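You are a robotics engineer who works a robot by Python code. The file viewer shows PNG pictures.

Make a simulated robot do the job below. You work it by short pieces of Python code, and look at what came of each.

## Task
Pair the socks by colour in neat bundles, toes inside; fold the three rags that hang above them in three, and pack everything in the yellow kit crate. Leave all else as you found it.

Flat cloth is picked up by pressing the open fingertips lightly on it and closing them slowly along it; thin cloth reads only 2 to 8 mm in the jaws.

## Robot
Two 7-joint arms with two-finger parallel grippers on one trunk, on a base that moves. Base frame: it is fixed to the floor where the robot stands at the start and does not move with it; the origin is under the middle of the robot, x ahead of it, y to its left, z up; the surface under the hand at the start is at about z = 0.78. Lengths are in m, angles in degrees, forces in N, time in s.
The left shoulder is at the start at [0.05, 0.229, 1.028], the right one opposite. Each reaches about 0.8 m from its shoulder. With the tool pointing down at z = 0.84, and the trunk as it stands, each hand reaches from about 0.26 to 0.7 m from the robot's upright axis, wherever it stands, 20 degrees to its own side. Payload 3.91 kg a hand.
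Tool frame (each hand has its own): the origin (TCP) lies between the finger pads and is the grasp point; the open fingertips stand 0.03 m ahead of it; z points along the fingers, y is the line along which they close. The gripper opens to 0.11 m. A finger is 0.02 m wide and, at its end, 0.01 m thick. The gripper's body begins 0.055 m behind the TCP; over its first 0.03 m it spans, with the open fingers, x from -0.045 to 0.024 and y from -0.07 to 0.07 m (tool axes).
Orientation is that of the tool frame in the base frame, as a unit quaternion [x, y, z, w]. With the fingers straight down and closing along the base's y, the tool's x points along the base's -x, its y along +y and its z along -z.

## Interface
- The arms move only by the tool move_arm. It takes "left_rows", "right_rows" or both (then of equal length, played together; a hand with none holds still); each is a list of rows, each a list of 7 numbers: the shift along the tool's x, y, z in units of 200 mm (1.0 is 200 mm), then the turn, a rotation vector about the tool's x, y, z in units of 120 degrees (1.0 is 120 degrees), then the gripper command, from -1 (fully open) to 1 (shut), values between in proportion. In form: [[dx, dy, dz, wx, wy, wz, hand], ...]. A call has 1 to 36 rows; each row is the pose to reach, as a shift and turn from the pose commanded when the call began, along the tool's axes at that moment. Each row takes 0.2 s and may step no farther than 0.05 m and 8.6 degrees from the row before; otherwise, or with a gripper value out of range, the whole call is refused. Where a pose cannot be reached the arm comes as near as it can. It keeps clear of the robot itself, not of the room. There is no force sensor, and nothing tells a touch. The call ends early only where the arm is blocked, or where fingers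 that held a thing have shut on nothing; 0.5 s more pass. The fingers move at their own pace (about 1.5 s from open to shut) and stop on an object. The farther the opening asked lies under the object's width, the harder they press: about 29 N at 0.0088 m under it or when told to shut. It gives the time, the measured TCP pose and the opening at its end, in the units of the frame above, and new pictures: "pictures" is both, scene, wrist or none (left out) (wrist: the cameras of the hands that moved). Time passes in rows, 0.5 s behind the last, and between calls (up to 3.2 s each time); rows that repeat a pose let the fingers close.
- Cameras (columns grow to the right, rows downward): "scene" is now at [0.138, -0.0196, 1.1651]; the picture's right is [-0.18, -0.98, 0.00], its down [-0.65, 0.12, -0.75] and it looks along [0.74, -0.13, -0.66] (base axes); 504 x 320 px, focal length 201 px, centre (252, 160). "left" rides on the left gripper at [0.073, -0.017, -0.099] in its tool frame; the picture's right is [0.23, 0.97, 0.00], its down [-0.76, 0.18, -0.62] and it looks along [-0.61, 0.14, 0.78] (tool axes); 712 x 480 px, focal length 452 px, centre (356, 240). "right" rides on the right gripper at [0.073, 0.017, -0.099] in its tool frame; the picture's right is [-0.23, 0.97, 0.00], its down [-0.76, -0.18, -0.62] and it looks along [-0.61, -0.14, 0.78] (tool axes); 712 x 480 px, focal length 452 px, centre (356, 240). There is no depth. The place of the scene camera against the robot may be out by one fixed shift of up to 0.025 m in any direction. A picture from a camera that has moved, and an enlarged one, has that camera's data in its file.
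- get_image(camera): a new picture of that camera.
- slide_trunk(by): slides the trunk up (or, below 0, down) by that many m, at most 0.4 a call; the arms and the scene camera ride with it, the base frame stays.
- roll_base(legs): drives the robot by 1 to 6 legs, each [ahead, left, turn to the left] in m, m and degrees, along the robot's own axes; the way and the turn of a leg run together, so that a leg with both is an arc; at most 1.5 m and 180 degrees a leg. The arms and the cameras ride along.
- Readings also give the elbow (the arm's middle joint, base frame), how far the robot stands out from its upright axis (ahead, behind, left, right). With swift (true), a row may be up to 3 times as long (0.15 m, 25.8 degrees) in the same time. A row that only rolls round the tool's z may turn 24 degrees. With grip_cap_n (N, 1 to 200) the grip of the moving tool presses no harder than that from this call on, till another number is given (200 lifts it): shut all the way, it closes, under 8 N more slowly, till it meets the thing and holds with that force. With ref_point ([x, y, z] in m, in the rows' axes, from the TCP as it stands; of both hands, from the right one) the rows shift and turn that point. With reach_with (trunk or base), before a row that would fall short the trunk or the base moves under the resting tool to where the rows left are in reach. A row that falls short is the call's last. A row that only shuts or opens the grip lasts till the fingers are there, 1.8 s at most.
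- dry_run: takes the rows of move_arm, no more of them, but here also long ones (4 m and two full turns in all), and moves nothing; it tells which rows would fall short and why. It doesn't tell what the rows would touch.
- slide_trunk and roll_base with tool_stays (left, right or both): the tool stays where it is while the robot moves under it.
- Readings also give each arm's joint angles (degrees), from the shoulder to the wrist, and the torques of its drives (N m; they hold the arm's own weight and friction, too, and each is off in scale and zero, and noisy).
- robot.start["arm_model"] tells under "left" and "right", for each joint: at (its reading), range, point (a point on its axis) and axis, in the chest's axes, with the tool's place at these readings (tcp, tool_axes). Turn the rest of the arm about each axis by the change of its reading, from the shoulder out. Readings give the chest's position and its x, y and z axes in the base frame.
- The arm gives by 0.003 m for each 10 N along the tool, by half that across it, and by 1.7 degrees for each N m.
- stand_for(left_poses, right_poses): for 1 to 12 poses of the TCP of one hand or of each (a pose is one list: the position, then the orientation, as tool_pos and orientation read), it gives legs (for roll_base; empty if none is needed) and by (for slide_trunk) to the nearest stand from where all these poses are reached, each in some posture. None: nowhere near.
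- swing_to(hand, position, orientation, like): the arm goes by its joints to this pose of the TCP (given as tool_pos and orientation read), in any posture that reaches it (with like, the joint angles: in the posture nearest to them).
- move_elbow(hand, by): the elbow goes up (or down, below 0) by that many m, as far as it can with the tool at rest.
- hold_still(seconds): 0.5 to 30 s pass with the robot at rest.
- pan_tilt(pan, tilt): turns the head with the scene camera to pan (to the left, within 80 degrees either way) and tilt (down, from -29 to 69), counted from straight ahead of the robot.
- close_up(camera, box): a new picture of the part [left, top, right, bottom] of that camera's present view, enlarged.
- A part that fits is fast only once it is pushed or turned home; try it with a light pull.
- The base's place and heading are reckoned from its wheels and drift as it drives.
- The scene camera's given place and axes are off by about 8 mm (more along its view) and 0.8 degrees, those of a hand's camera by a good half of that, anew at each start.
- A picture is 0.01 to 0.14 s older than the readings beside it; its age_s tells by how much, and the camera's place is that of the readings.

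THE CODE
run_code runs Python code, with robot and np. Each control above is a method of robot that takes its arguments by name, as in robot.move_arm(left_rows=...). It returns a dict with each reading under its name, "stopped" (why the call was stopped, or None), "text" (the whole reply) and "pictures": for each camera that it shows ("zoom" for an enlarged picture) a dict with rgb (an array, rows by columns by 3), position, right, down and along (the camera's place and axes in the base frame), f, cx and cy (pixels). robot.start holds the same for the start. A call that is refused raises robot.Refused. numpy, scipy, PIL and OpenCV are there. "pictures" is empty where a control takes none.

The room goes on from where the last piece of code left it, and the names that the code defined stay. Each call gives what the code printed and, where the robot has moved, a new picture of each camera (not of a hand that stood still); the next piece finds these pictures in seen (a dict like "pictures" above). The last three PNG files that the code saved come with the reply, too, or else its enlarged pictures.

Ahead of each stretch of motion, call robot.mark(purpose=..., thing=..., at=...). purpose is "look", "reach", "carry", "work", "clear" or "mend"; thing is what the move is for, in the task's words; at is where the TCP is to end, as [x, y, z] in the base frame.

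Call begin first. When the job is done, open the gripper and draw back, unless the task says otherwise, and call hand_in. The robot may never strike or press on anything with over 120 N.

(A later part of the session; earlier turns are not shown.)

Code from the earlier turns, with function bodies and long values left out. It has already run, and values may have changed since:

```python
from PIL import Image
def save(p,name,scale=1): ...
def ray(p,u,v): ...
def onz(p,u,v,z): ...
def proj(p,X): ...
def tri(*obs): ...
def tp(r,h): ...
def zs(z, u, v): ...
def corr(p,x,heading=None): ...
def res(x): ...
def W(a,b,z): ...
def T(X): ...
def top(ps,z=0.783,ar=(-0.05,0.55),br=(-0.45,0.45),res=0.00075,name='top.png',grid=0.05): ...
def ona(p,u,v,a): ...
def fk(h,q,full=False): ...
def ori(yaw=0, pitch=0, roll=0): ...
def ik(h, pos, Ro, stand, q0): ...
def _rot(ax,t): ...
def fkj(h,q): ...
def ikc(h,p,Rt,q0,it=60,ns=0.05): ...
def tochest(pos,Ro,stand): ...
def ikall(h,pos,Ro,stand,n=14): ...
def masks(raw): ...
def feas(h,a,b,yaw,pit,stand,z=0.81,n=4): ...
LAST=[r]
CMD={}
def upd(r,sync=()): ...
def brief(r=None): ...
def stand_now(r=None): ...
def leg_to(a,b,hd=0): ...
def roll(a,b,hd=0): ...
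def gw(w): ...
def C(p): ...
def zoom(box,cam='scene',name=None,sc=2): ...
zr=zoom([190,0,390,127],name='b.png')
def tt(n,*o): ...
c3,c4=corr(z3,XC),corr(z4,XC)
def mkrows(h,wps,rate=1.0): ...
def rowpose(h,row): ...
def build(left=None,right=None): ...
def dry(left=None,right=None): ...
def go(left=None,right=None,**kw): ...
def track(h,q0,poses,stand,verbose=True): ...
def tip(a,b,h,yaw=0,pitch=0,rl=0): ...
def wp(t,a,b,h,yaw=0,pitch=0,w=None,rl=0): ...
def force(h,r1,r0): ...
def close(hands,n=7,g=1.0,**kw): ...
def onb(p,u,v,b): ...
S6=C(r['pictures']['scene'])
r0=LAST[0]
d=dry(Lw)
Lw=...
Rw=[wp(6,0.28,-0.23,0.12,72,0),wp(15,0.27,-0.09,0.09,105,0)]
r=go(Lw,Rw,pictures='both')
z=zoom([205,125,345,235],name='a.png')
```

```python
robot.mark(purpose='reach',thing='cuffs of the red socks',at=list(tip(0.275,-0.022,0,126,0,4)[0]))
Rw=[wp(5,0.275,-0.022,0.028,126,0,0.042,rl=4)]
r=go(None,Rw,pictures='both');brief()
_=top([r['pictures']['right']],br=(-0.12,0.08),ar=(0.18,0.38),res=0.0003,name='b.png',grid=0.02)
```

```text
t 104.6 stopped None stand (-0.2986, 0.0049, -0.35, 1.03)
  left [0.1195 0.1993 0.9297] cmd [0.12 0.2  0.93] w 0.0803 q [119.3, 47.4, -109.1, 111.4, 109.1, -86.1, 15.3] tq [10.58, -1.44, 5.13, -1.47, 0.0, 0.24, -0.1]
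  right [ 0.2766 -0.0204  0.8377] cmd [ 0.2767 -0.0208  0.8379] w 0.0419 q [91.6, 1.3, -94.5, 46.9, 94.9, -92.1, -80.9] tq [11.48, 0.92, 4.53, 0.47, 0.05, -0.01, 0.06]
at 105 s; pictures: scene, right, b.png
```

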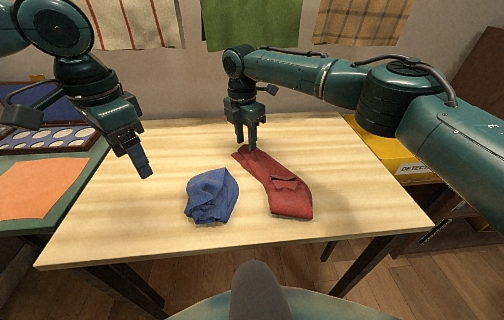

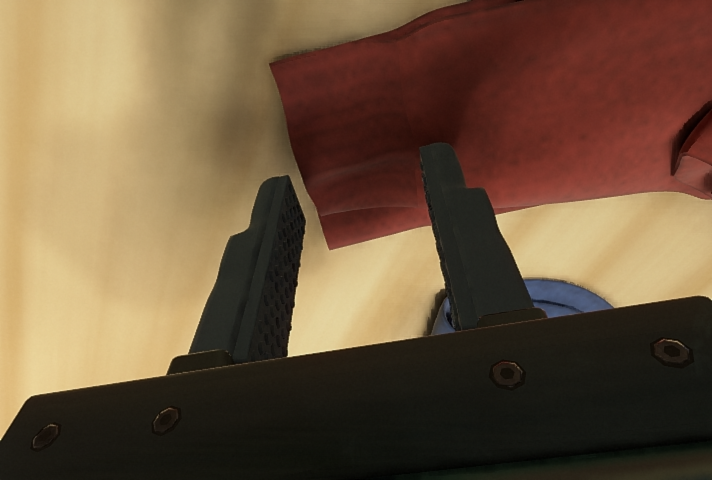

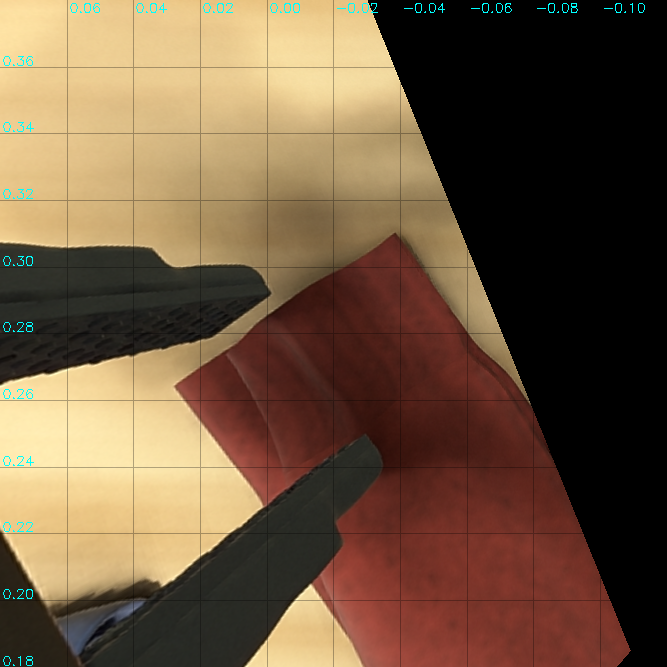

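```python
r0=LAST[0]
r=go(None,[wp(3,0.270,-0.0206,-0.001,125,0,rl=3),wp(4,0.270,-0.0206,-0.0015,125,0,0.042,rl=3),wp(11,0.270,-0.0206,-0.003,125,0,0.0,rl=4),wp(12,0.270,-0.0206,-0.003,125,0,0.0,rl=4)],pictures='wrist');brief();print(force('right',r,r0))
Image.fromarray(r['pictures']['right']['rgb']).save('b.png')
if r['right_grip_width']>0.0055:
    robot.mark(purpose='work',thing='cuffs of the red socks',at=list(tip(0.075,-0.095,0.034,91,0,-32)[0]))
    r=go(None,[wp(3,0.260,-0.028,0.045,122,0,rl=1),wp(5,0.232,-0.046,0.08,116,0,rl=-8)],pictures='wrist');brief()
z=zoom([205,105,345,235],name='a.png')
```

```text
t 107.1 stopped None stand (-0.2986, 0.005, -0.35, 1.0299)
  left [0.1189 0.1992 0.9301] cmd [0.12 0.2  0.93] w 0.0803 q [119.3, 47.4, -109.1, 111.4, 109.1, -86.1, 15.3] tq [11.0, -1.58, 5.33, -1.52, -0.01, 0.25, -0.07]
  right [ 0.2726 -0.0189  0.8127] cmd [ 0.2717 -0.0194  0.8069] w 0.0082 q [89.0, 1.8, -94.7, 48.4, 93.2, -89.7, -78.6] tq [6.95, -0.33, 2.38, 0.61, 0.02, 0.32, 0.06]
[-0.6151 -1.2776  9.237 ]
t 108.7 stopped None stand (-0.2986, 0.005, -0.35, 1.0291)
  left [0.1198 0.1993 0.9301] cmd [0.12 0.2  0.93] w 0.0803 q [119.4, 47.4, -109.0, 111.3, 109.2, -86.2, 15.3] tq [10.83, -2.13, 5.24, -1.42, -0.07, 0.28, -0.09]
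  right [ 0.2287 -0.0477  0.8899] cmd [ 0.2282 -0.0478  0.8897] w 0.0069 q [98.1, 20.8, -92.8, 83.1, 92.9, -84.3, -54.0] tq [9.51, -0.13, 6.08, -0.48, 0.1, 0.03, 0.0]
at 109 s; pictures: scene, right, b.png, a.png
```

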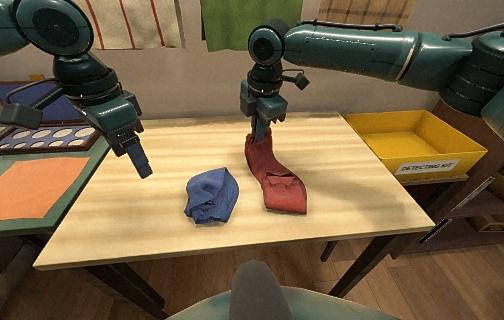

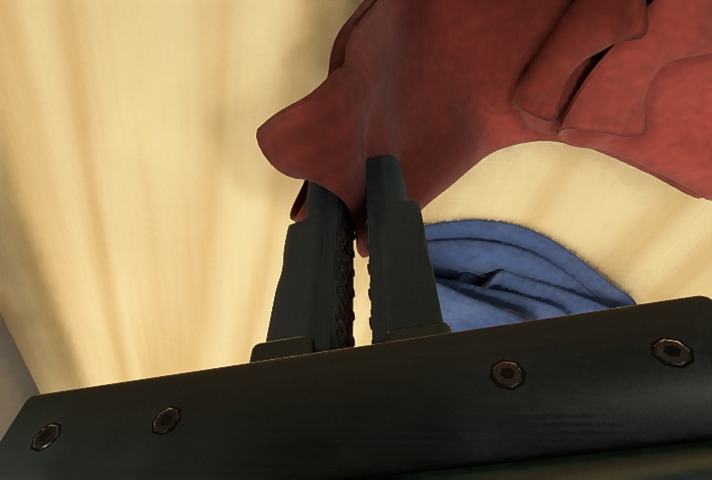

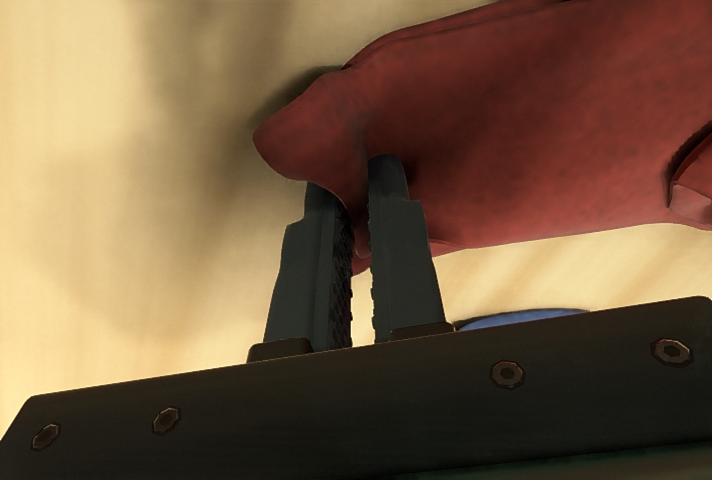

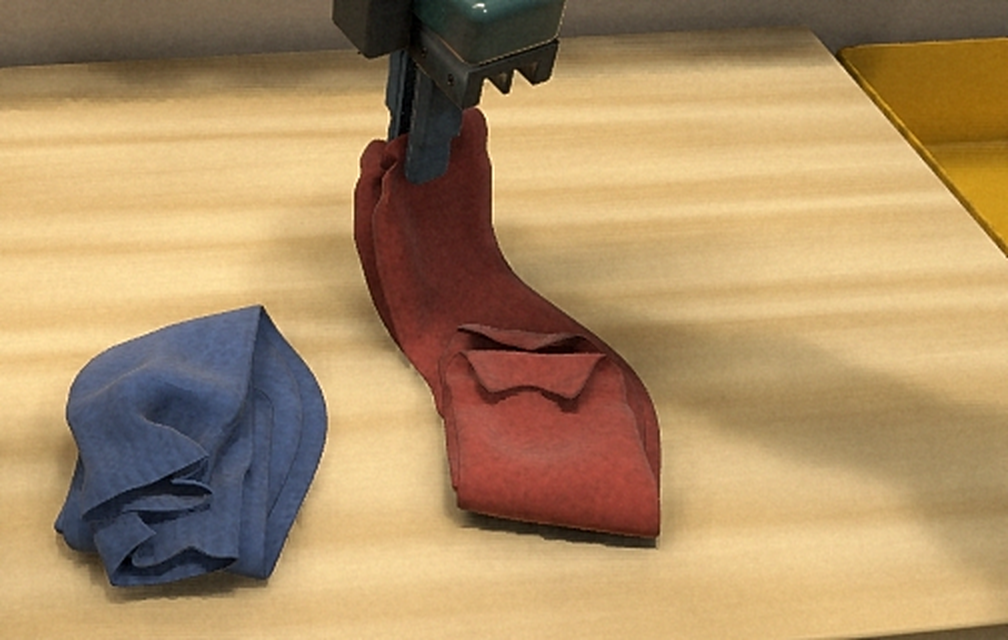

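```python
Rw=[wp(3,0.176,-0.072,0.10,106,0,rl=-18),wp(5,0.127,-0.084,0.085,98,0,rl=-27),wp(7,0.095,-0.089,0.056,93,0,rl=-32),wp(9,0.083,-0.09,0.033,91,0,rl=-35)]
d=dry(None,Rw)
if 'every row' in d['text']:
    r=go(None,Rw,pictures='wrist');brief()
    wl=zoom([0,150,400,400],'left',name='a.png',sc=1.3)
```

```text
9 rows every row is in reach
t 110.9 stopped None stand (-0.2986, 0.005, -0.35, 1.0297)
  left [0.1198 0.1992 0.9299] cmd [0.12 0.2  0.93] w 0.0803 q [119.4, 47.4, -109.0, 111.4, 109.1, -86.1, 15.3] tq [10.91, -1.59, 5.31, -1.52, -0.04, 0.24, -0.1]
  right [ 0.0659 -0.0901  0.8377] cmd [ 0.0658 -0.0903  0.8376] w 0.0068 q [95.2, 34.1, -104.0, 140.4, 50.2, -89.9, 18.1] tq [6.61, -0.56, 4.88, 1.01, -0.23, -0.2, -0.01]
at 111 s; pictures: scene, right, a.png
```

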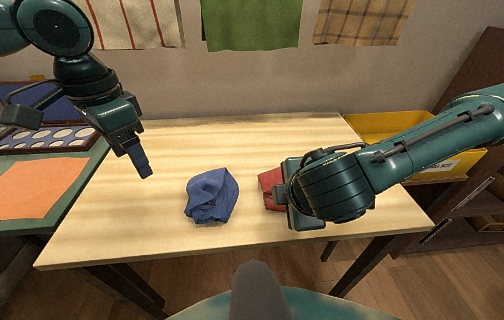

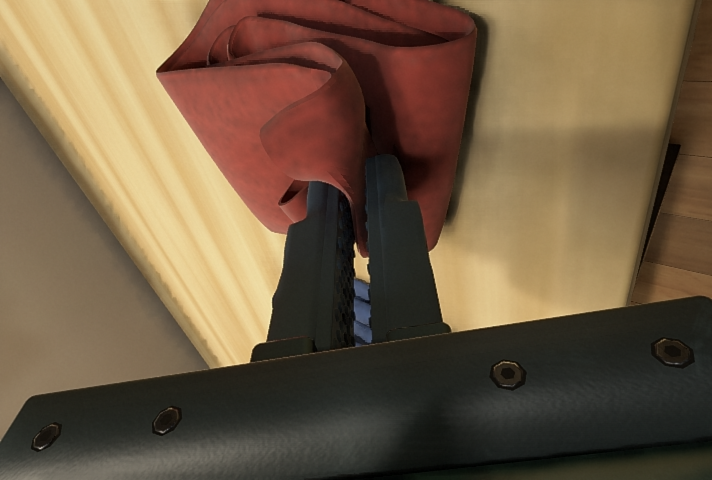

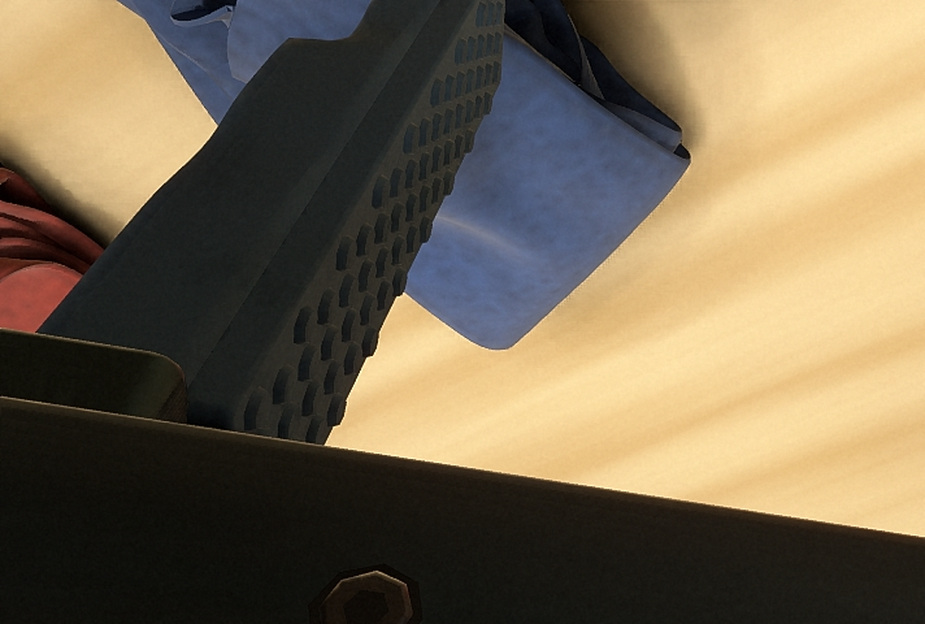

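```python
robot.mark(purpose='clear',thing='red socks',at=list(W(0.15,-0.2,0.93)))
Rw=[wp(3,0.081,-0.09,0.034,91,0,0.036,rl=-34),wp(6,0.062,-0.092,0.065,88,0,0.042,rl=-24),wp(8,0.075,-0.10,0.10,75,0,0.05,rl=-16),wp(15,0.15,-0.2,0.13,30,0,0.11,rl=0)]
d=dry(None,Rw)
if 'every row' in d['text']:
    r=go(None,Rw,pictures='both');brief()
    z=zoom([240,155,330,227],name='a.png')
    _=top([C(r['pictures']['scene']),z],z=0.795,br=(-0.22,0.18),ar=(0.0,0.25),res=0.0004,name='b.png',grid=0.02)
def camfrom(h,pos,Ro):
    sg=1 if h=='left' else -1
    return dict(position=pos+Ro.apply([0.073,-0.017*sg,-0.099]),right=Ro.apply([0.2265*sg,0.974,0]),down=Ro.apply([-0.762,0.177*sg,-0.622]),along=Ro.apply([-0.606,0.141*sg,0.783]),f=452.4,cx=356,cy=240)
c1=camfrom('left',W(0.255,-0.073,0.824),ori(-117));c2=camfrom('left',W(0.338,-0.148,0.98),ori(-114))
tt('knee front rim',(c1,328,108),(c2,268,14))
tt('thigh end',(c1,232,130),(c2,168,22))
```

```text
16 rows every row is in reach
t 114.5 stopped None stand (-0.2986, 0.005, -0.35, 1.0298)
  left [0.1198 0.1991 0.9299] cmd [0.12 0.2  0.93] w 0.0803 q [119.3, 47.4, -109.0, 111.4, 109.1, -86.1, 15.3] tq [10.55, -1.75, 5.27, -1.63, -0.03, 0.24, -0.06]
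  right [ 0.1506 -0.2001  0.9398] cmd [ 0.15 -0.2   0.94] w 0.1096 q [102.9, 47.0, -88.4, 103.0, 101.0, -98.6, 26.7] tq [7.51, -1.04, 5.72, -0.02, 0.03, 0.0, -0.02]
knee front rim [ 0.1989 -0.1941  0.4062] [0.009, 0.009]
thigh end [ 0.1047 -0.1624  0.4934] [0.0016, 0.0016]
at 115 s; pictures: scene, right, a.png, b.png
```

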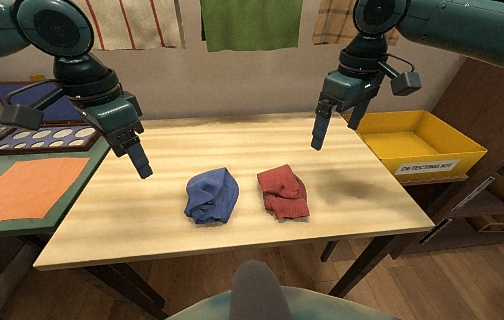

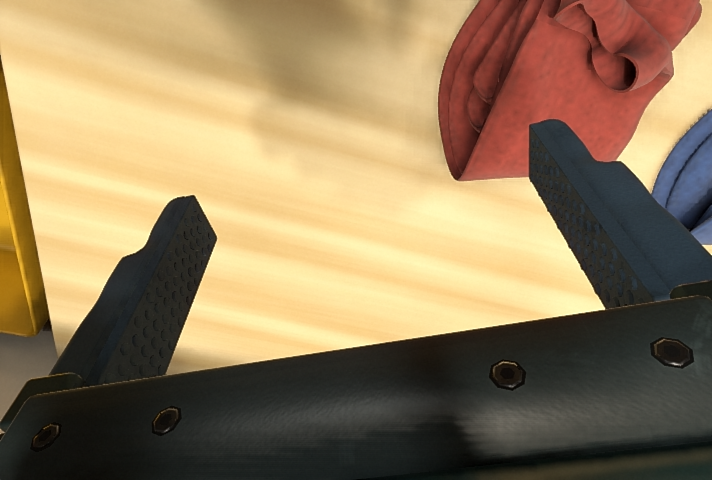

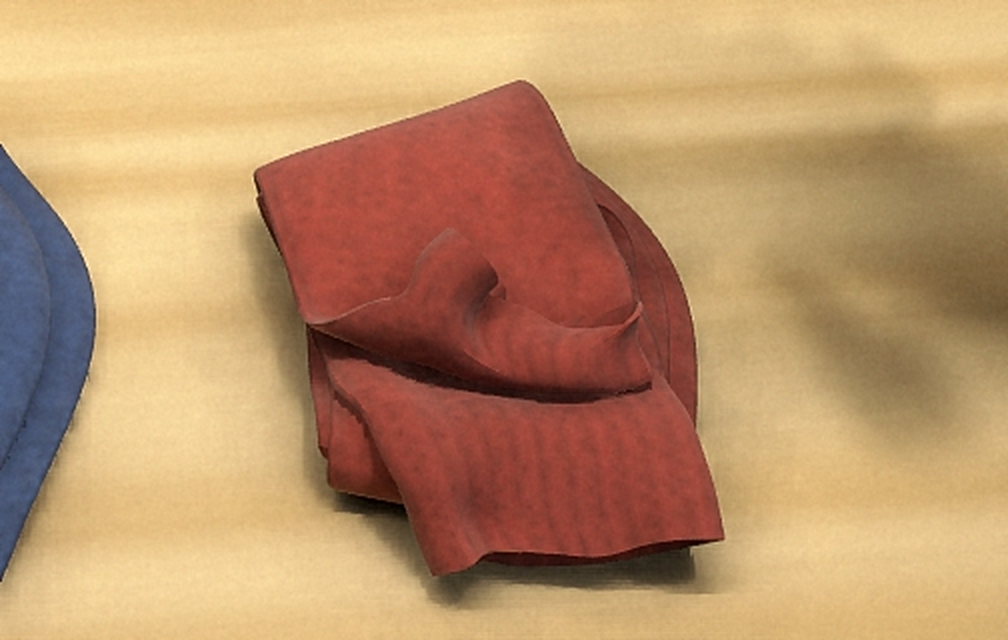

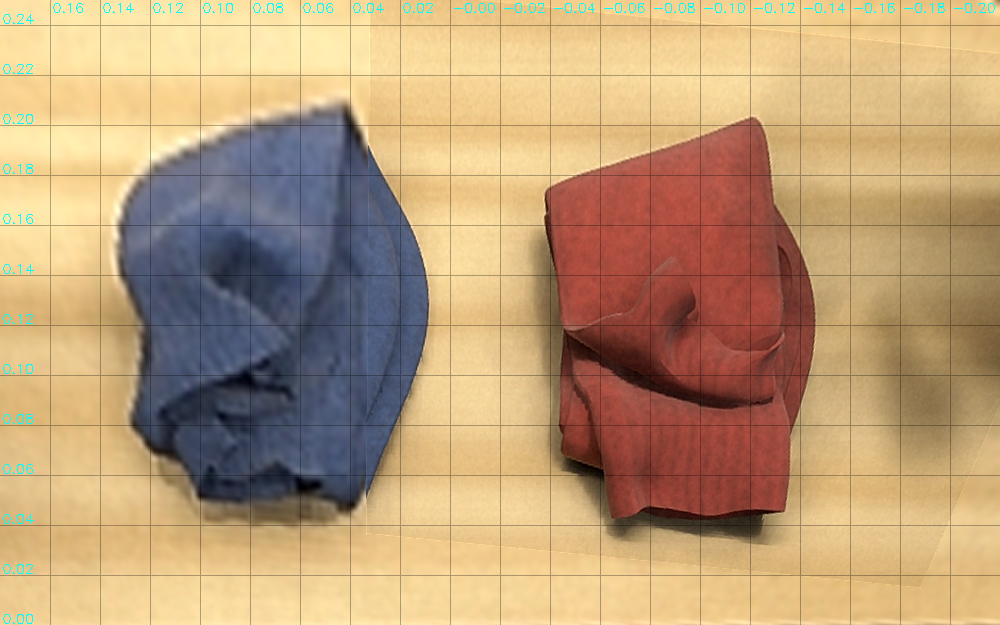

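```python
wr=seen['right']
zw=zoom([420,0,712,197],'right',name='a.png',sc=1.4)
tt('fold corner',(z,262,41),(wr,459,180))
tt('peak',(z,225,114),(wr,630,90))
tt('cuff right corner',(z,321,152),(wr,556,17))
tt('cuff left',(z,155,161),(wr,672,78))
tt('fold left corner',(z,128,87),(wr,622,158))
```

```text
fold corner [ 0.1979 -0.1206  0.7988] [0.0, 0.0]
peak [ 0.1148 -0.0797  0.8317] [0.0, 0.0]
cuff right corner [ 0.0979 -0.1243  0.8188] [0.001, 0.001]
cuff left [ 0.1084 -0.0454  0.8067] [0.0007, 0.0007]
fold left corner [ 0.1566 -0.0386  0.8074] [0.0034, 0.0034]
at 115 s; pictures: a.png
```

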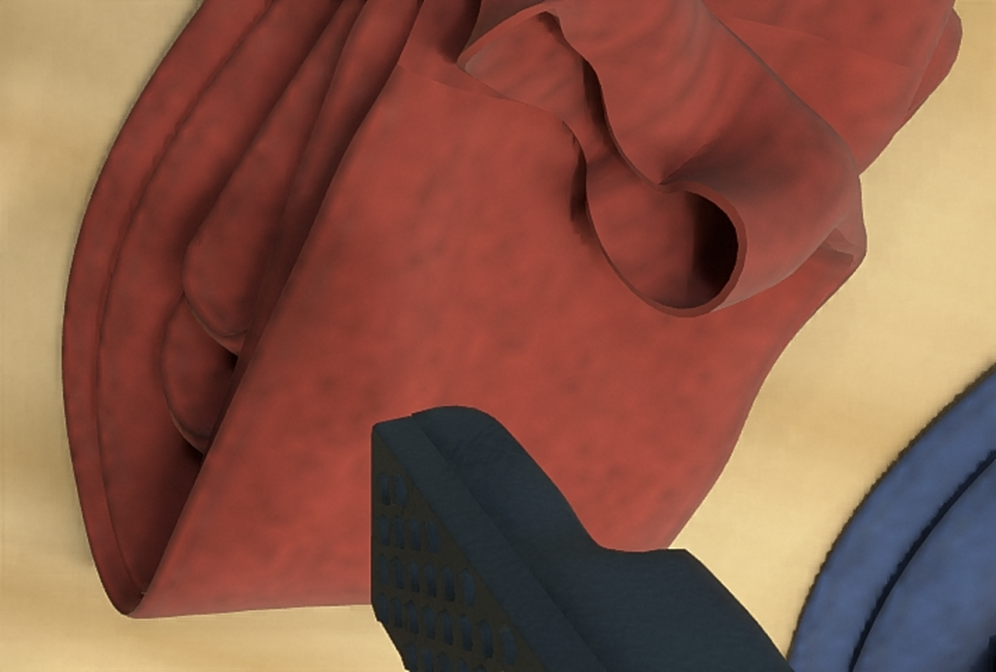

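```python
robot.mark(purpose='work',thing='cuff of the red bundle',at=list(tip(0.05,-0.085,0.03,8)[0]))
Rw=[wp(5,0.165,-0.095,0.06,12,0,0.022),wp(7,0.145,-0.083,0.032,8,0,0.022),wp(10,0.095,-0.084,0.029,8,0),wp(13,0.05,-0.087,0.027,8,0),wp(15,0.04,-0.095,0.06,8,0),wp(21,0.12,-0.2,0.14,20,10,0.04)]
d=dry(None,Rw)
if 'every row' in d['text']:
    r=go(None,Rw,pictures='both');brief()
    z=zoom([240,155,330,227],name='a.png')
```

```text
21 rows every row is in reach
t 119.3 stopped None stand (-0.2986, 0.005, -0.35, 1.03)
  left [0.1198 0.1992 0.9299] cmd [0.12 0.2  0.93] w 0.0803 q [119.3, 47.4, -109.1, 111.4, 109.1, -86.1, 15.3] tq [11.07, -2.16, 5.38, -1.33, -0.02, 0.27, -0.11]
  right [ 0.1155 -0.202   0.951 ] cmd [ 0.1151 -0.2018  0.9509] w 0.0396 q [103.1, 55.5, -84.2, 117.6, 97.7, -93.9, 42.9] tq [7.13, -0.59, 5.44, -0.72, 0.01, 0.07, 0.11]
at 119 s; pictures: scene, right, a.png
```

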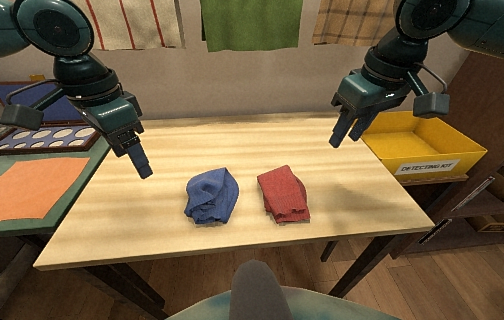

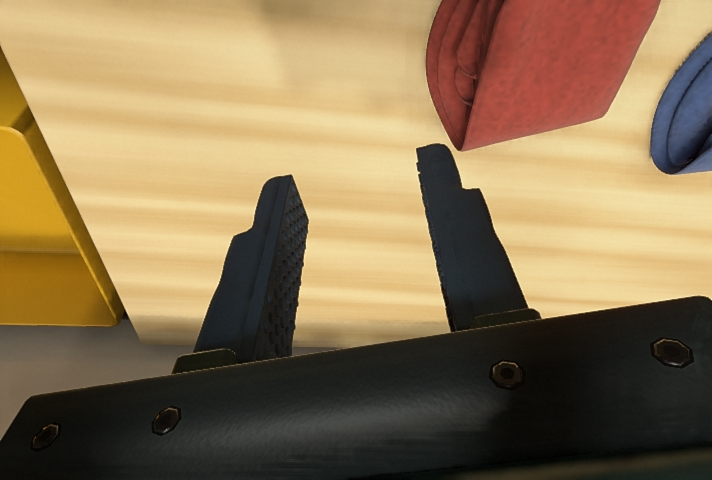

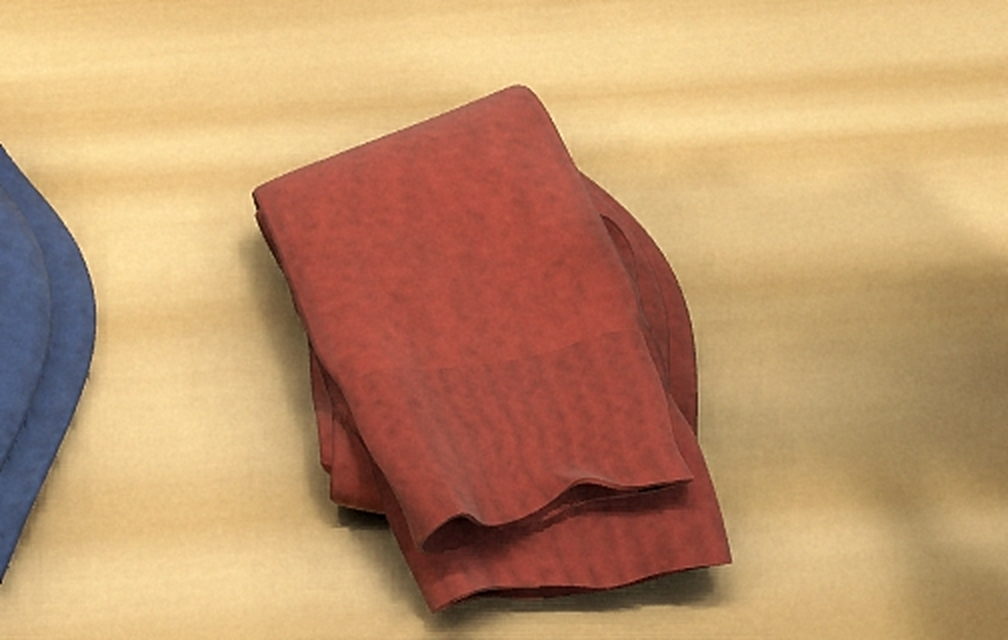

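```python
zb=zoom([170,155,260,227],name='a.png')
zl=zoom([0,20,340,300],'left',name='b.png',sc=1.4)
zr_=zoom([612,0,712,190],'right',name='c.png',sc=1.2)
```

```text
at 119 s; pictures: a.png, b.png, c.png
```

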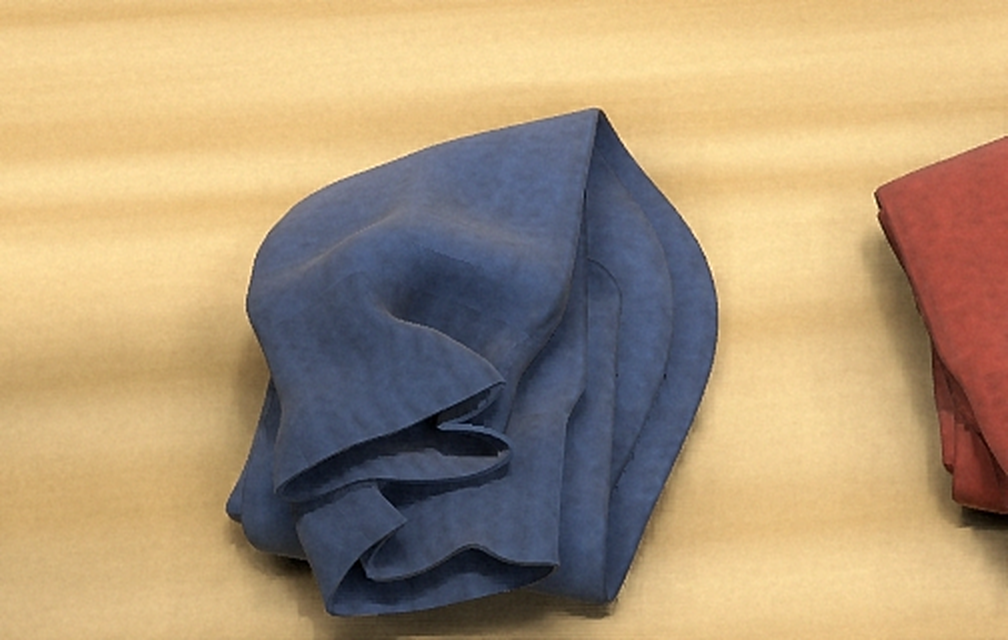

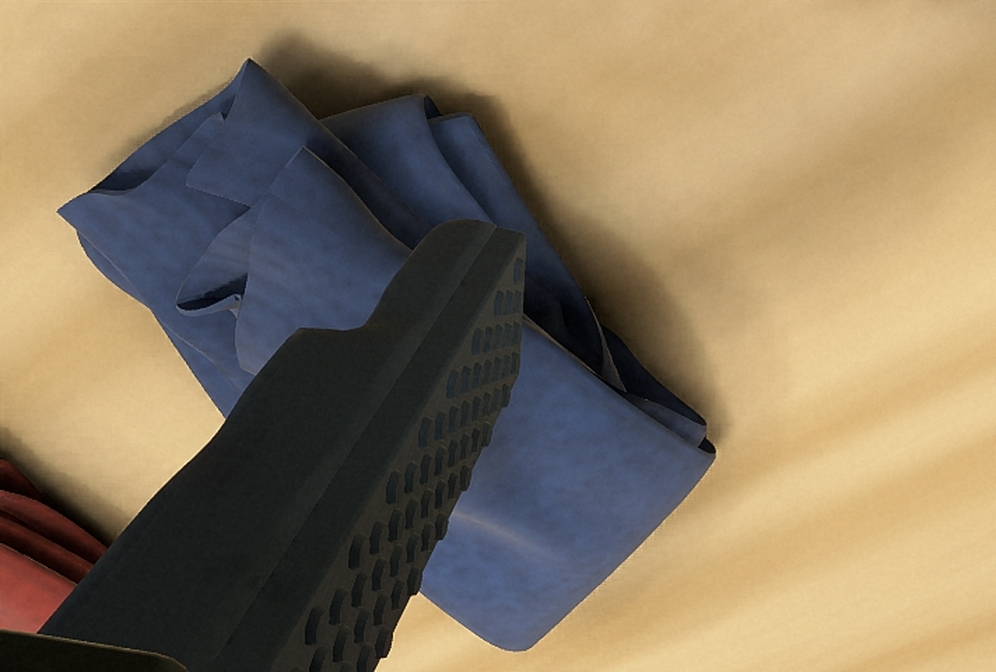

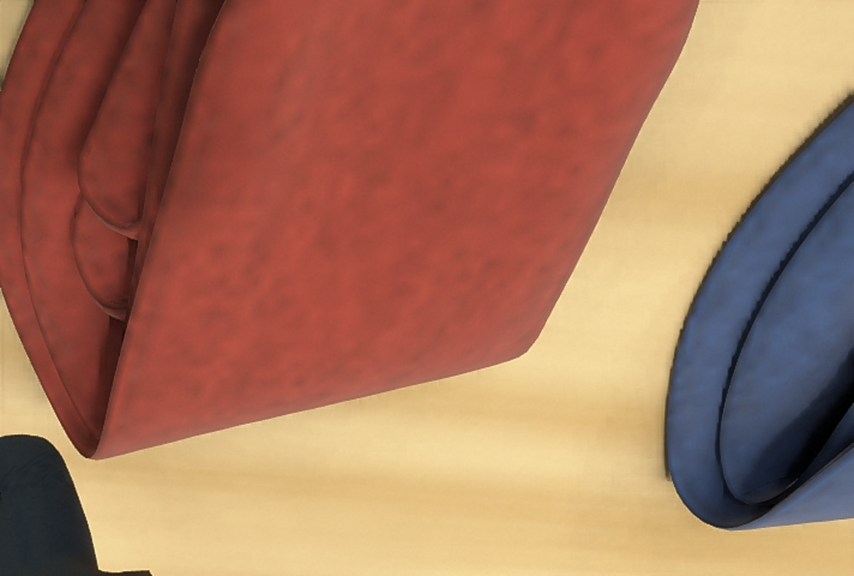

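```python
robot.mark(purpose='work',thing='cuff of the blue bundle',at=list(tip(0.07,0.087,0.028,-5)[0]))
Lw=[wp(5,0.172,0.095,0.068,-12,0,0.02),wp(8,0.158,0.083,0.031,-5,0,0.02),wp(11,0.115,0.084,0.027,-5,0),wp(14,0.075,0.087,0.027,-5,0),wp(16,0.068,0.095,0.06,-5,0),wp(22,0.13,0.2,0.15,-15,15,0.04)]
d=dry(Lw)
if 'every row' in d['text']:
    r=go(Lw,pictures='both');brief()
    zb=zoom([170,155,260,227],name='a.png')
```

```text
22 rows every row is in reach
t 124.2 stopped None stand (-0.2986, 0.005, -0.35, 1.0305)
  left [0.1215 0.2015 0.961 ] cmd [0.1225 0.202  0.961 ] w 0.04 q [127.4, 53.4, -110.9, 120.1, 102.3, -78.0, 49.0] tq [9.99, -2.76, 4.96, -1.91, -0.27, 0.33, -0.02]
  right [ 0.1153 -0.2019  0.9508] cmd [ 0.1151 -0.2018  0.9509] w 0.0396 q [104.3, 55.6, -85.7, 117.7, 98.1, -93.1, 42.9] tq [6.75, -2.19, 5.31, -1.01, -0.01, 0.08, 0.01]
at 124 s; pictures: scene, left, a.png
```

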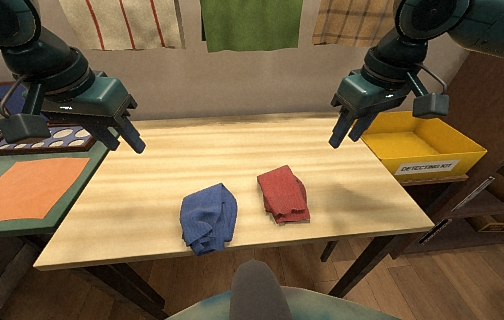

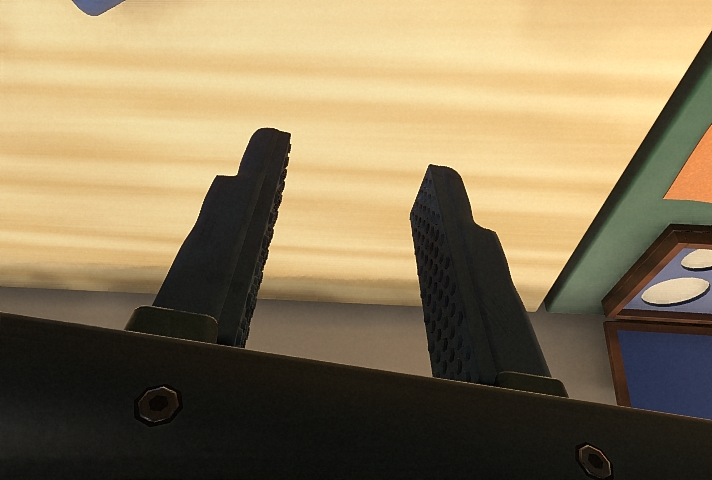

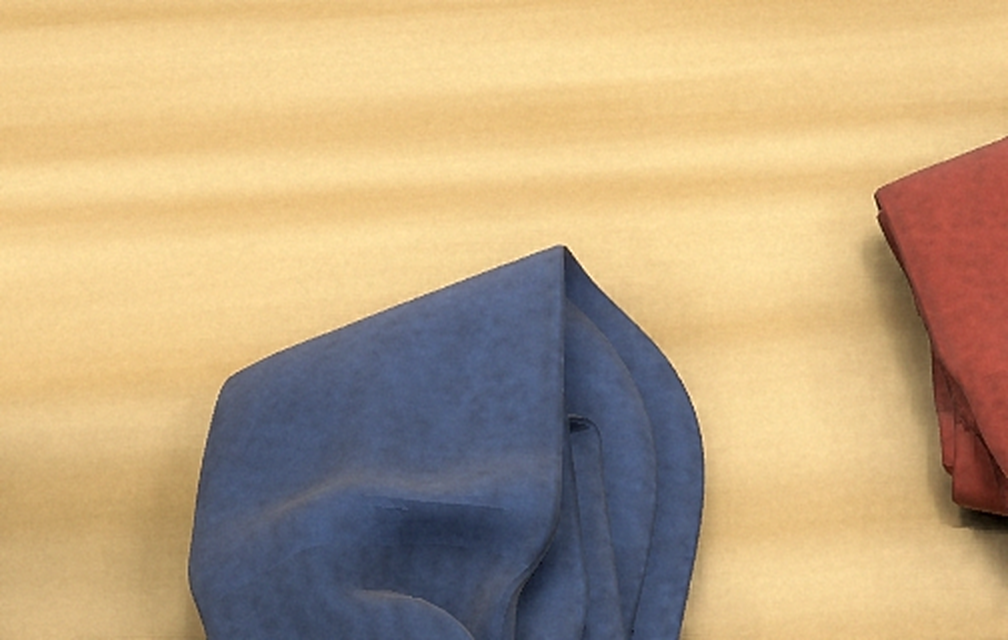

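```python
zb=zoom([160,175,270,265],name='a.png')
_=top([C(seen['scene']),zb],z=0.795,br=(-0.22,0.18),ar=(-0.05,0.25),res=0.0004,name='b.png',grid=0.02)
```

```text
at 124 s; pictures: a.png, b.png
```

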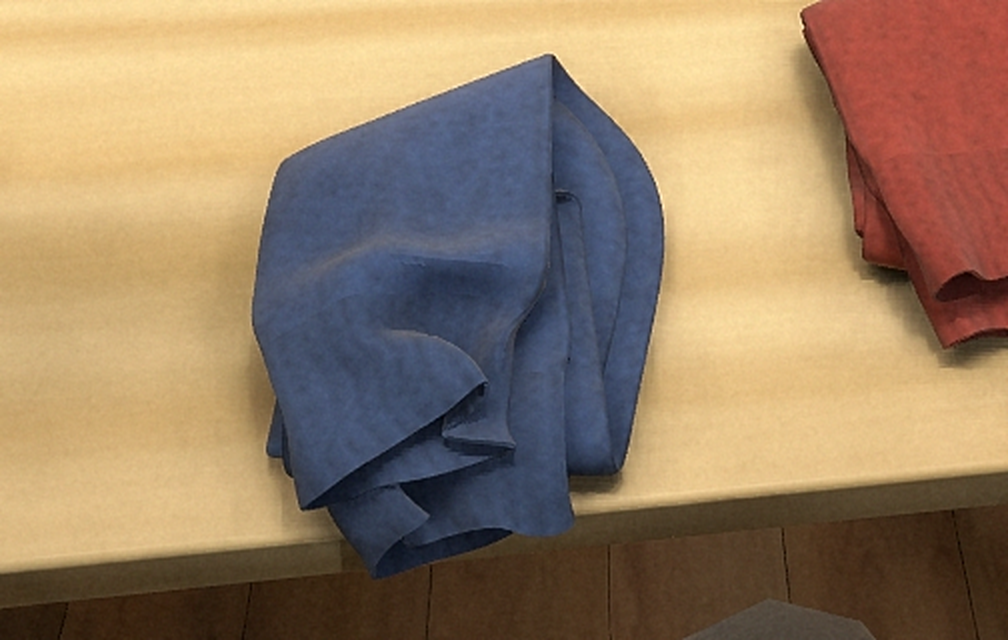

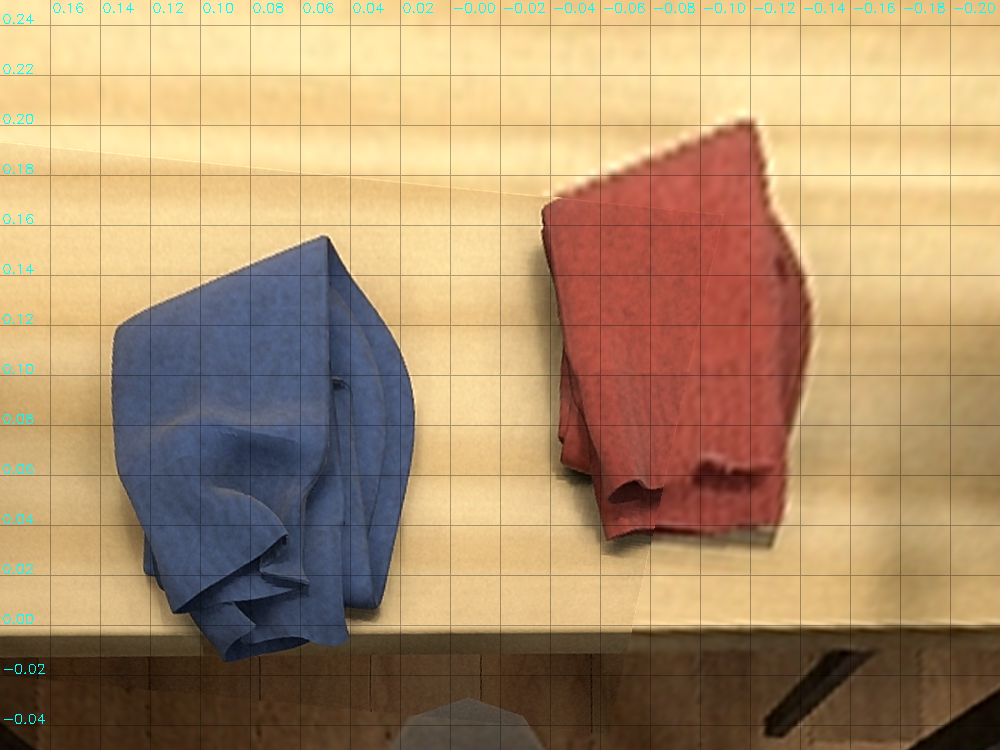

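```python
robot.mark(purpose='look',thing='rags',at=list(CMD['right'][0]))
r=robot.pan_tilt(pan=0,tilt=20);upd(r)
S8=C(r['pictures']['scene'])
zg=zoom([205,55,355,160],name='a.png');zwh=zoom([80,55,230,160],name='b.png');zbr=zoom([320,55,470,160],name='c.png')
```

```text
at 125 s; pictures: scene, a.png, b.png, c.png
```

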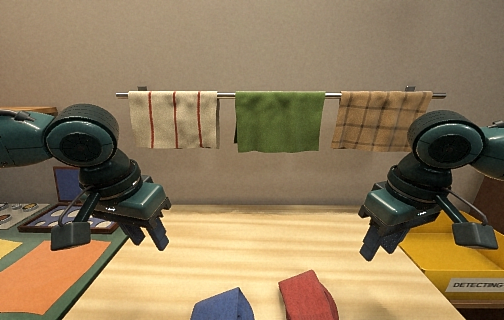

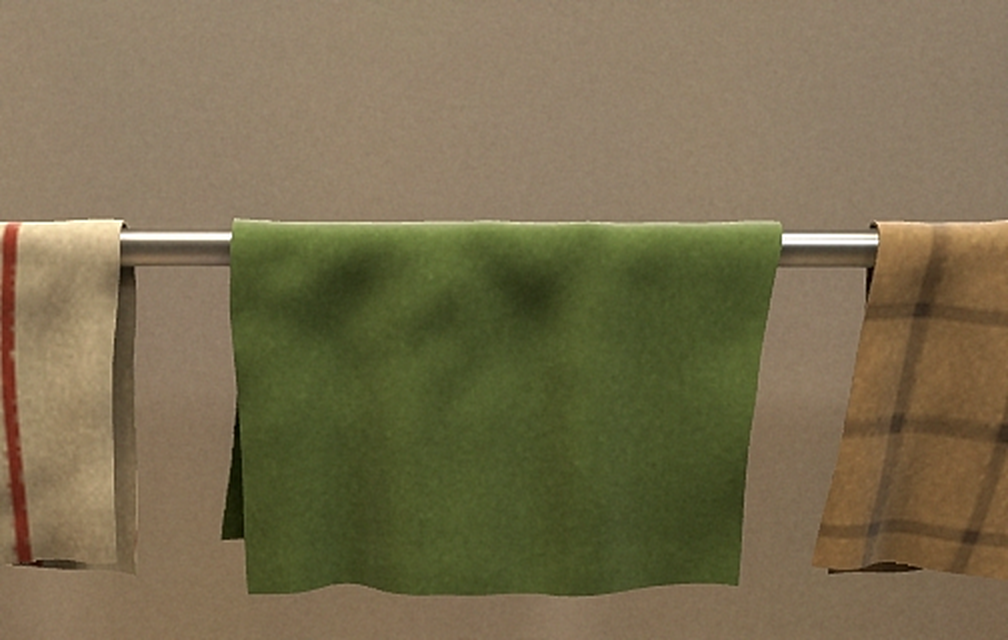

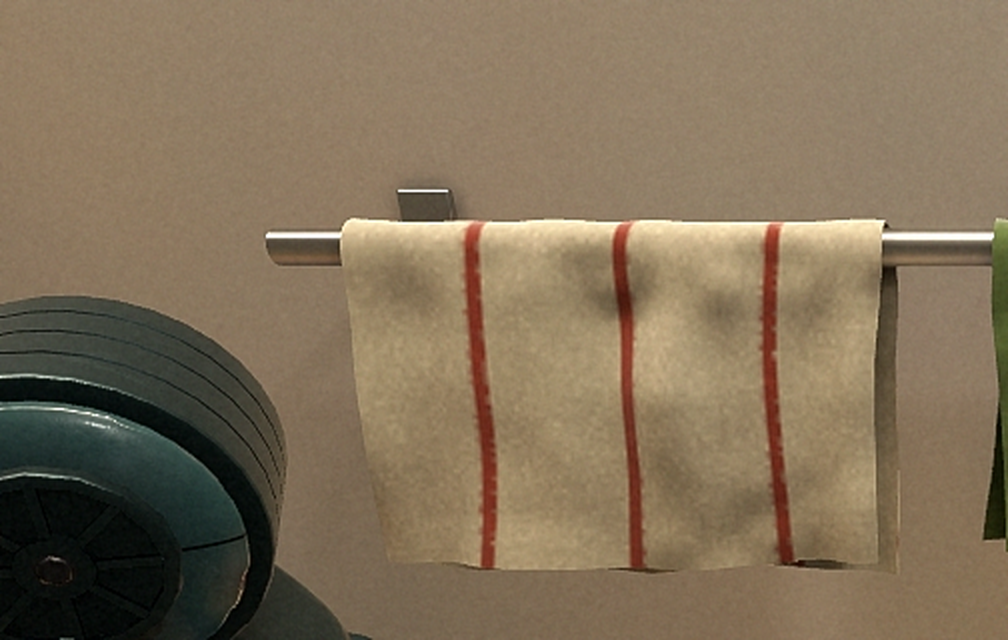

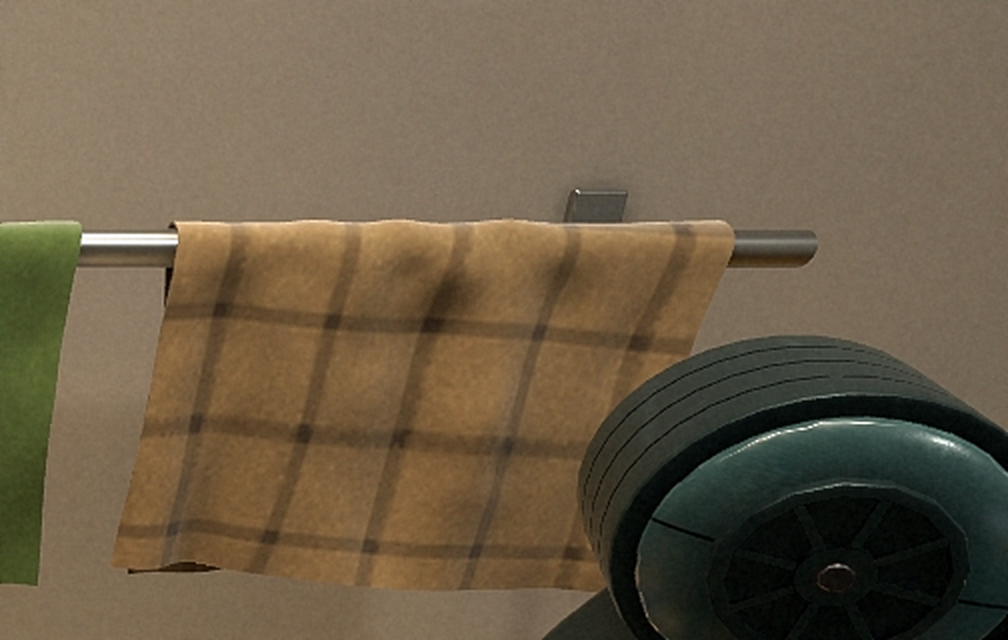

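```python
tt('rail R end',(zbr,408,123),(c4,423,90))
tt('plate R',(zbr,313,95),(c4,352,63))
tt('plate L',(zwh,199,94),(c3,38,62))
tt('brown top R',(zbr,364,111),(c4,384,80))
tt('brown x',(zbr,216,162),(c4,258,124))
tt('green hem L',(zg,124,296),(c3,321,249),(S6,356,47))
tt('green hem R',(zg,369,292),(c4,88,245),(zr,186,121))
tt('white hem L',(zwh,194,280),(S6,247,44))
tt('white hem R',(zwh,439,282),(c3,259,235),(S6,334,44))
tt('white back R',(zwh,449,286),(c3,267,240),(S6,336,41))
for a in (0.42,0.44):
    print(a,'rail',ona(zg,88,116,a),ona(zg,88,133,a))
    print(' white',ona(zwh,171,110,a),ona(zwh,441,110,a),ona(zwh,194,280,a),ona(zwh,439,282,a),ona(zwh,449,286,a+0.02))
    print(' green',ona(zg,117,110,a),ona(zg,390,112,a),ona(zg,124,296,a),ona(zg,369,292,a),ona(zg,111,269,a+0.02))
    print(' brown',ona(zbr,87,111,a),ona(zbr,366,112,a),ona(zbr,56,283,a),ona(zbr,290,294,a),ona(zbr,64,286,a+0.02))
```

```text
rail R end [ 0.437  -0.513   1.1843] [0.0017, 0.0017]
plate R [ 0.5837 -0.5292  1.208 ] [0.0013, 0.0013]
plate L [0.5221 0.3912 1.2073] [0.0002, 0.0002]
brown top R [ 0.4504 -0.4814  1.1939] [0.0013, 0.0013]
brown x [ 0.4409 -0.3504  1.1487] [0.0013, 0.0013]
green hem L [0.4066 0.0647 1.0229] [0.0013, 0.0021, 0.0031]
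green hem R [ 0.4229 -0.1747  1.0228] [0.0014, 0.0035, 0.0048]
white hem L [0.3944 0.3577 1.0396] [0.0025, 0.0025]
white hem R [0.4083 0.1276 1.0347] [0.0028, 0.004, 0.0064]
white back R [0.4137 0.12   1.0325] [0.0009, 0.0007, 0.0013]
0.42 rail [0.42   0.095  1.1886] [0.42   0.0956 1.174 ]
 white [0.42   0.3627 1.1934] [0.42   0.1197 1.1936] [0.42   0.3736 1.0346] [0.42   0.1312 1.0338] [0.44   0.1252 1.0236]
 green [0.42   0.0689 1.1937] [ 0.42   -0.1733  1.1922] [0.42   0.0667 1.0197] [ 0.42   -0.1738  1.0251] [0.44   0.0809 1.0417]
 brown [ 0.42   -0.215   1.1931] [ 0.42   -0.4589  1.1925] [ 0.42   -0.209   1.0345] [ 0.42   -0.4371  1.0245] [ 0.44   -0.2253  1.0254]
0.44 rail [0.44   0.0977 1.188 ] [0.44   0.0984 1.1729]
 white [0.44   0.3748 1.193 ] [0.44   0.1233 1.1932] [0.44   0.3861 1.0286] [0.44   0.1352 1.0278] [0.46   0.1289 1.0175]
 green [0.44   0.0707 1.1932] [ 0.44   -0.1798  1.1917] [0.44   0.0685 1.0132] [ 0.44   -0.1803  1.0189] [0.46   0.0831 1.0362]
 brown [ 0.44   -0.223   1.1926] [ 0.44   -0.4753  1.192 ] [ 0.44   -0.2168  1.0286] [ 0.44   -0.4528  1.0182] [ 0.46   -0.2334  1.0194]
at 125 s; pictures: none, as the robot has not moved
```

```python
def hp(h,a,b,z,lean):
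    """fingertip centre at (a,b,z); jaws close in the a-z plane; lean>0: fingers point toward the wall"""
    Ro=ori(-90,0,lean) if h=='left' else ori(90,0,-lean)
    return W(a,b,z)-Ro.apply([0,0,0.03]),Ro
print(hp('left',0,0,0,45)[1].apply([0,0,1]),hp('right',0,0,0,45)[1].apply([0,0,1]))
for stand in [(-0.235,-0.03,0,1.03),(-0.235,-0.03,0,1.08)]:
    for h,sg in (('left',1),('right',-1)):
        print(stand,h)
        _=track(h,LAST[0][h+'_joint angles'],[hp(h,0.38,-0.053+sg*0.08,1.21,50),hp(h,0.48,-0.053+sg*0.08,1.12,50),hp(h,0.33,-0.053+sg*0.08,1.2,45),hp(h,0.35,-0.003+sg*0.08,1.0,20),hp(h,0.24,-0.003+sg*0.08,0.89,10),hp(h,0.345,-0.003+sg*0.08,0.795,-10)],stand)
```

```text
[ 0.6981 -0.1124 -0.7071] [ 0.6981 -0.1124 -0.7071]
(-0.235, -0.03, 0, 1.03) left
     [0.357  0.027  1.2293] [130.  13. -92.  64.  83. -82. -38.] 0.0 elbow [0.28 0.28 0.2 ]
     [0.457  0.027  1.1393] [117.   6. -94.  48.  76. -70. -45.] 0.0 elbow [0.33 0.24 0.14]
     [0.3088 0.027  1.2212] [130.  16. -86.  73.  84. -91. -34.] 0.0 elbow [0.28 0.3  0.19]
     [0.3397 0.077  1.0282] [112.  23. -92.  75.  92. -89. -38.] 0.0 elbow [0.32 0.33 0.11]
     [0.2348 0.077  0.9195] [106.  33. -96. 103.  94. -87. -21.] 0.0 elbow [0.31 0.38 0.07]
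     [0.3502 0.077  0.8245] [ 91.   9. -98.  43. 102. -94. -56.] 0.0 elbow [0.36 0.26 0.  ]
(-0.235, -0.03, 0, 1.03) right
     [ 0.357  -0.133   1.2293] [128.  20. -88.  69.  80. -84. -41.] 0.0 elbow [ 0.29 -0.32  0.18]
     [ 0.457  -0.133   1.1393] [115.  13. -90.  54.  73. -71. -47.] 0.0 elbow [ 0.33 -0.28  0.13]
     [ 0.3088 -0.133   1.2212] [128.  23. -83.  77.  83. -92. -36.] 0.0 elbow [ 0.28 -0.33  0.18]
     [ 0.3397 -0.083   1.0282] [111.  15. -91.  70.  91. -90. -35.] 0.0 elbow [ 0.33 -0.29  0.11]
     [ 0.2348 -0.083   0.9195] [105.  24. -94.  98.  94. -87. -16.] 0.0 elbow [ 0.33 -0.33  0.07]
     [ 0.3502 -0.083   0.8245] [ 90.  -1. -96.  34. 101. -95. -56.] 0.0 elbow [ 0.36 -0.21 -0.  ]
(-0.235, -0.03, 0, 1.08) left
     [0.357  0.027  1.2293] [127.  17. -94.  74.  80. -79. -31.] 0.0 elbow [0.29 0.3  0.18]
     [0.457  0.027  1.1393] [113.  10. -96.  57.  72. -67. -38.] 0.0 elbow [0.34 0.26 0.12]
     [0.3088 0.027  1.2212] [126.  20. -88.  83.  81. -88. -27.] 0.0 elbow [0.29 0.31 0.18]
     [0.3397 0.077  1.0282] [108.  25. -94.  80.  89. -85. -35.] 0.0 elbow [0.33 0.34 0.09]
     [0.2348 0.077  0.9195] [100.  33. -97. 104.  88. -83. -19.] 0.0 elbow [0.32 0.38 0.04]
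     [0.3502 0.077  0.8245] [ 86.   8. -97.  41.  99. -90. -57.] 0.0 elbow [ 0.36  0.25 -0.03]
(-0.235, -0.03, 0, 1.08) right
     [ 0.357  -0.133   1.2293] [124.  24. -89.  79.  77. -82. -34.] 0.0 elbow [ 0.29 -0.34  0.16]
     [ 0.457  -0.133   1.1393] [111.  17. -92.  62.  69. -69. -41.] 0.0 elbow [ 0.33 -0.3   0.11]
     [ 0.3088 -0.133   1.2212] [124.  27. -85.  87.  80. -90. -30.] 0.0 elbow [ 0.29 -0.35  0.16]
     [ 0.3397 -0.083   1.0282] [107.  17. -92.  75.  88. -86. -31.] 0.0 elbow [ 0.34 -0.3   0.09]
     [ 0.2348 -0.083   0.9195] [ 99.  24. -96.  99.  88. -84. -15.] 0.0 elbow [ 0.34 -0.34  0.04]
     [ 0.3502 -0.083   0.8245] [ 85.  -2. -96.  31.  98. -91. -57.] 0.0 elbow [ 0.36 -0.2  -0.03]
at 125 s; pictures: none, as the robot has not moved
```

```python
def hw(h,t,a,b,z,lean,w=None):
    p,Ro=hp(h,a,b,z,lean);return (t,p,Ro,None if w is None else gw(w))
def two(lst,bc=None,half=0.08):
    """lst: (t,a,b centre,z,lean,w[,half])"""
    Lw=[];Rw=[]
    for x in lst:
        hf=x[6] if len(x)>6 else half
        Lw.append(hw('left',x[0],x[1],x[2]+hf,x[3],x[4],x[5]));Rw.append(hw('right',x[0],x[1],x[2]-hf,x[3],x[4],x[5]))
    return Lw,Rw
robot.mark(purpose='reach',thing='green rag',at=list(W(0.43,-0.053,1.18)))
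r=roll(-0.235,-0.03);brief()
if not r['stopped']:
    Lw,Rw=two([(14,0.392,-0.053,1.218,45,0.05)])
    d=dry(Lw,Rw)
    if 'every row' in d['text']:
        r=go(Lw,Rw,pictures='both');brief()
```

```text
t 126.7 stopped None stand (-0.2332, -0.0279, 0.05, 1.0304)
  left [0.1833 0.169  0.9607] cmd [0.1833 0.169  0.9607] w 0.04 q [127.4, 53.2, -110.9, 120.1, 102.3, -78.1, 49.2] tq [9.52, -2.24, 5.37, -1.91, -0.2, 0.45, -0.06]
  right [ 0.1794 -0.2343  0.9508] cmd [ 0.1794 -0.2343  0.9508] w 0.0396 q [104.3, 55.6, -85.7, 117.7, 98.1, -93.1, 42.9] tq [7.09, -1.53, 5.51, -1.13, -0.07, 0.14, 0.02]
14 rows every row is in reach
t 130.6 stopped None stand (-0.2329, -0.0282, 0.05, 1.0305)
  left [0.3711 0.0261 1.2391] cmd [0.3708 0.027  1.2392] w 0.049 q [132.4, 6.4, -97.2, 49.9, 92.7, -82.6, -46.5] tq [12.87, 2.77, 3.26, -2.08, -0.5, 0.81, -0.05]
  right [ 0.3698 -0.1332  1.2398] cmd [ 0.3708 -0.133   1.2392] w 0.0488 q [125.0, 14.7, -81.0, 56.9, 78.2, -90.0, -48.8] tq [9.39, 1.18, 4.17, -1.2, -0.22, 0.42, -0.07]
at 131 s; pictures: scene, right, left
```

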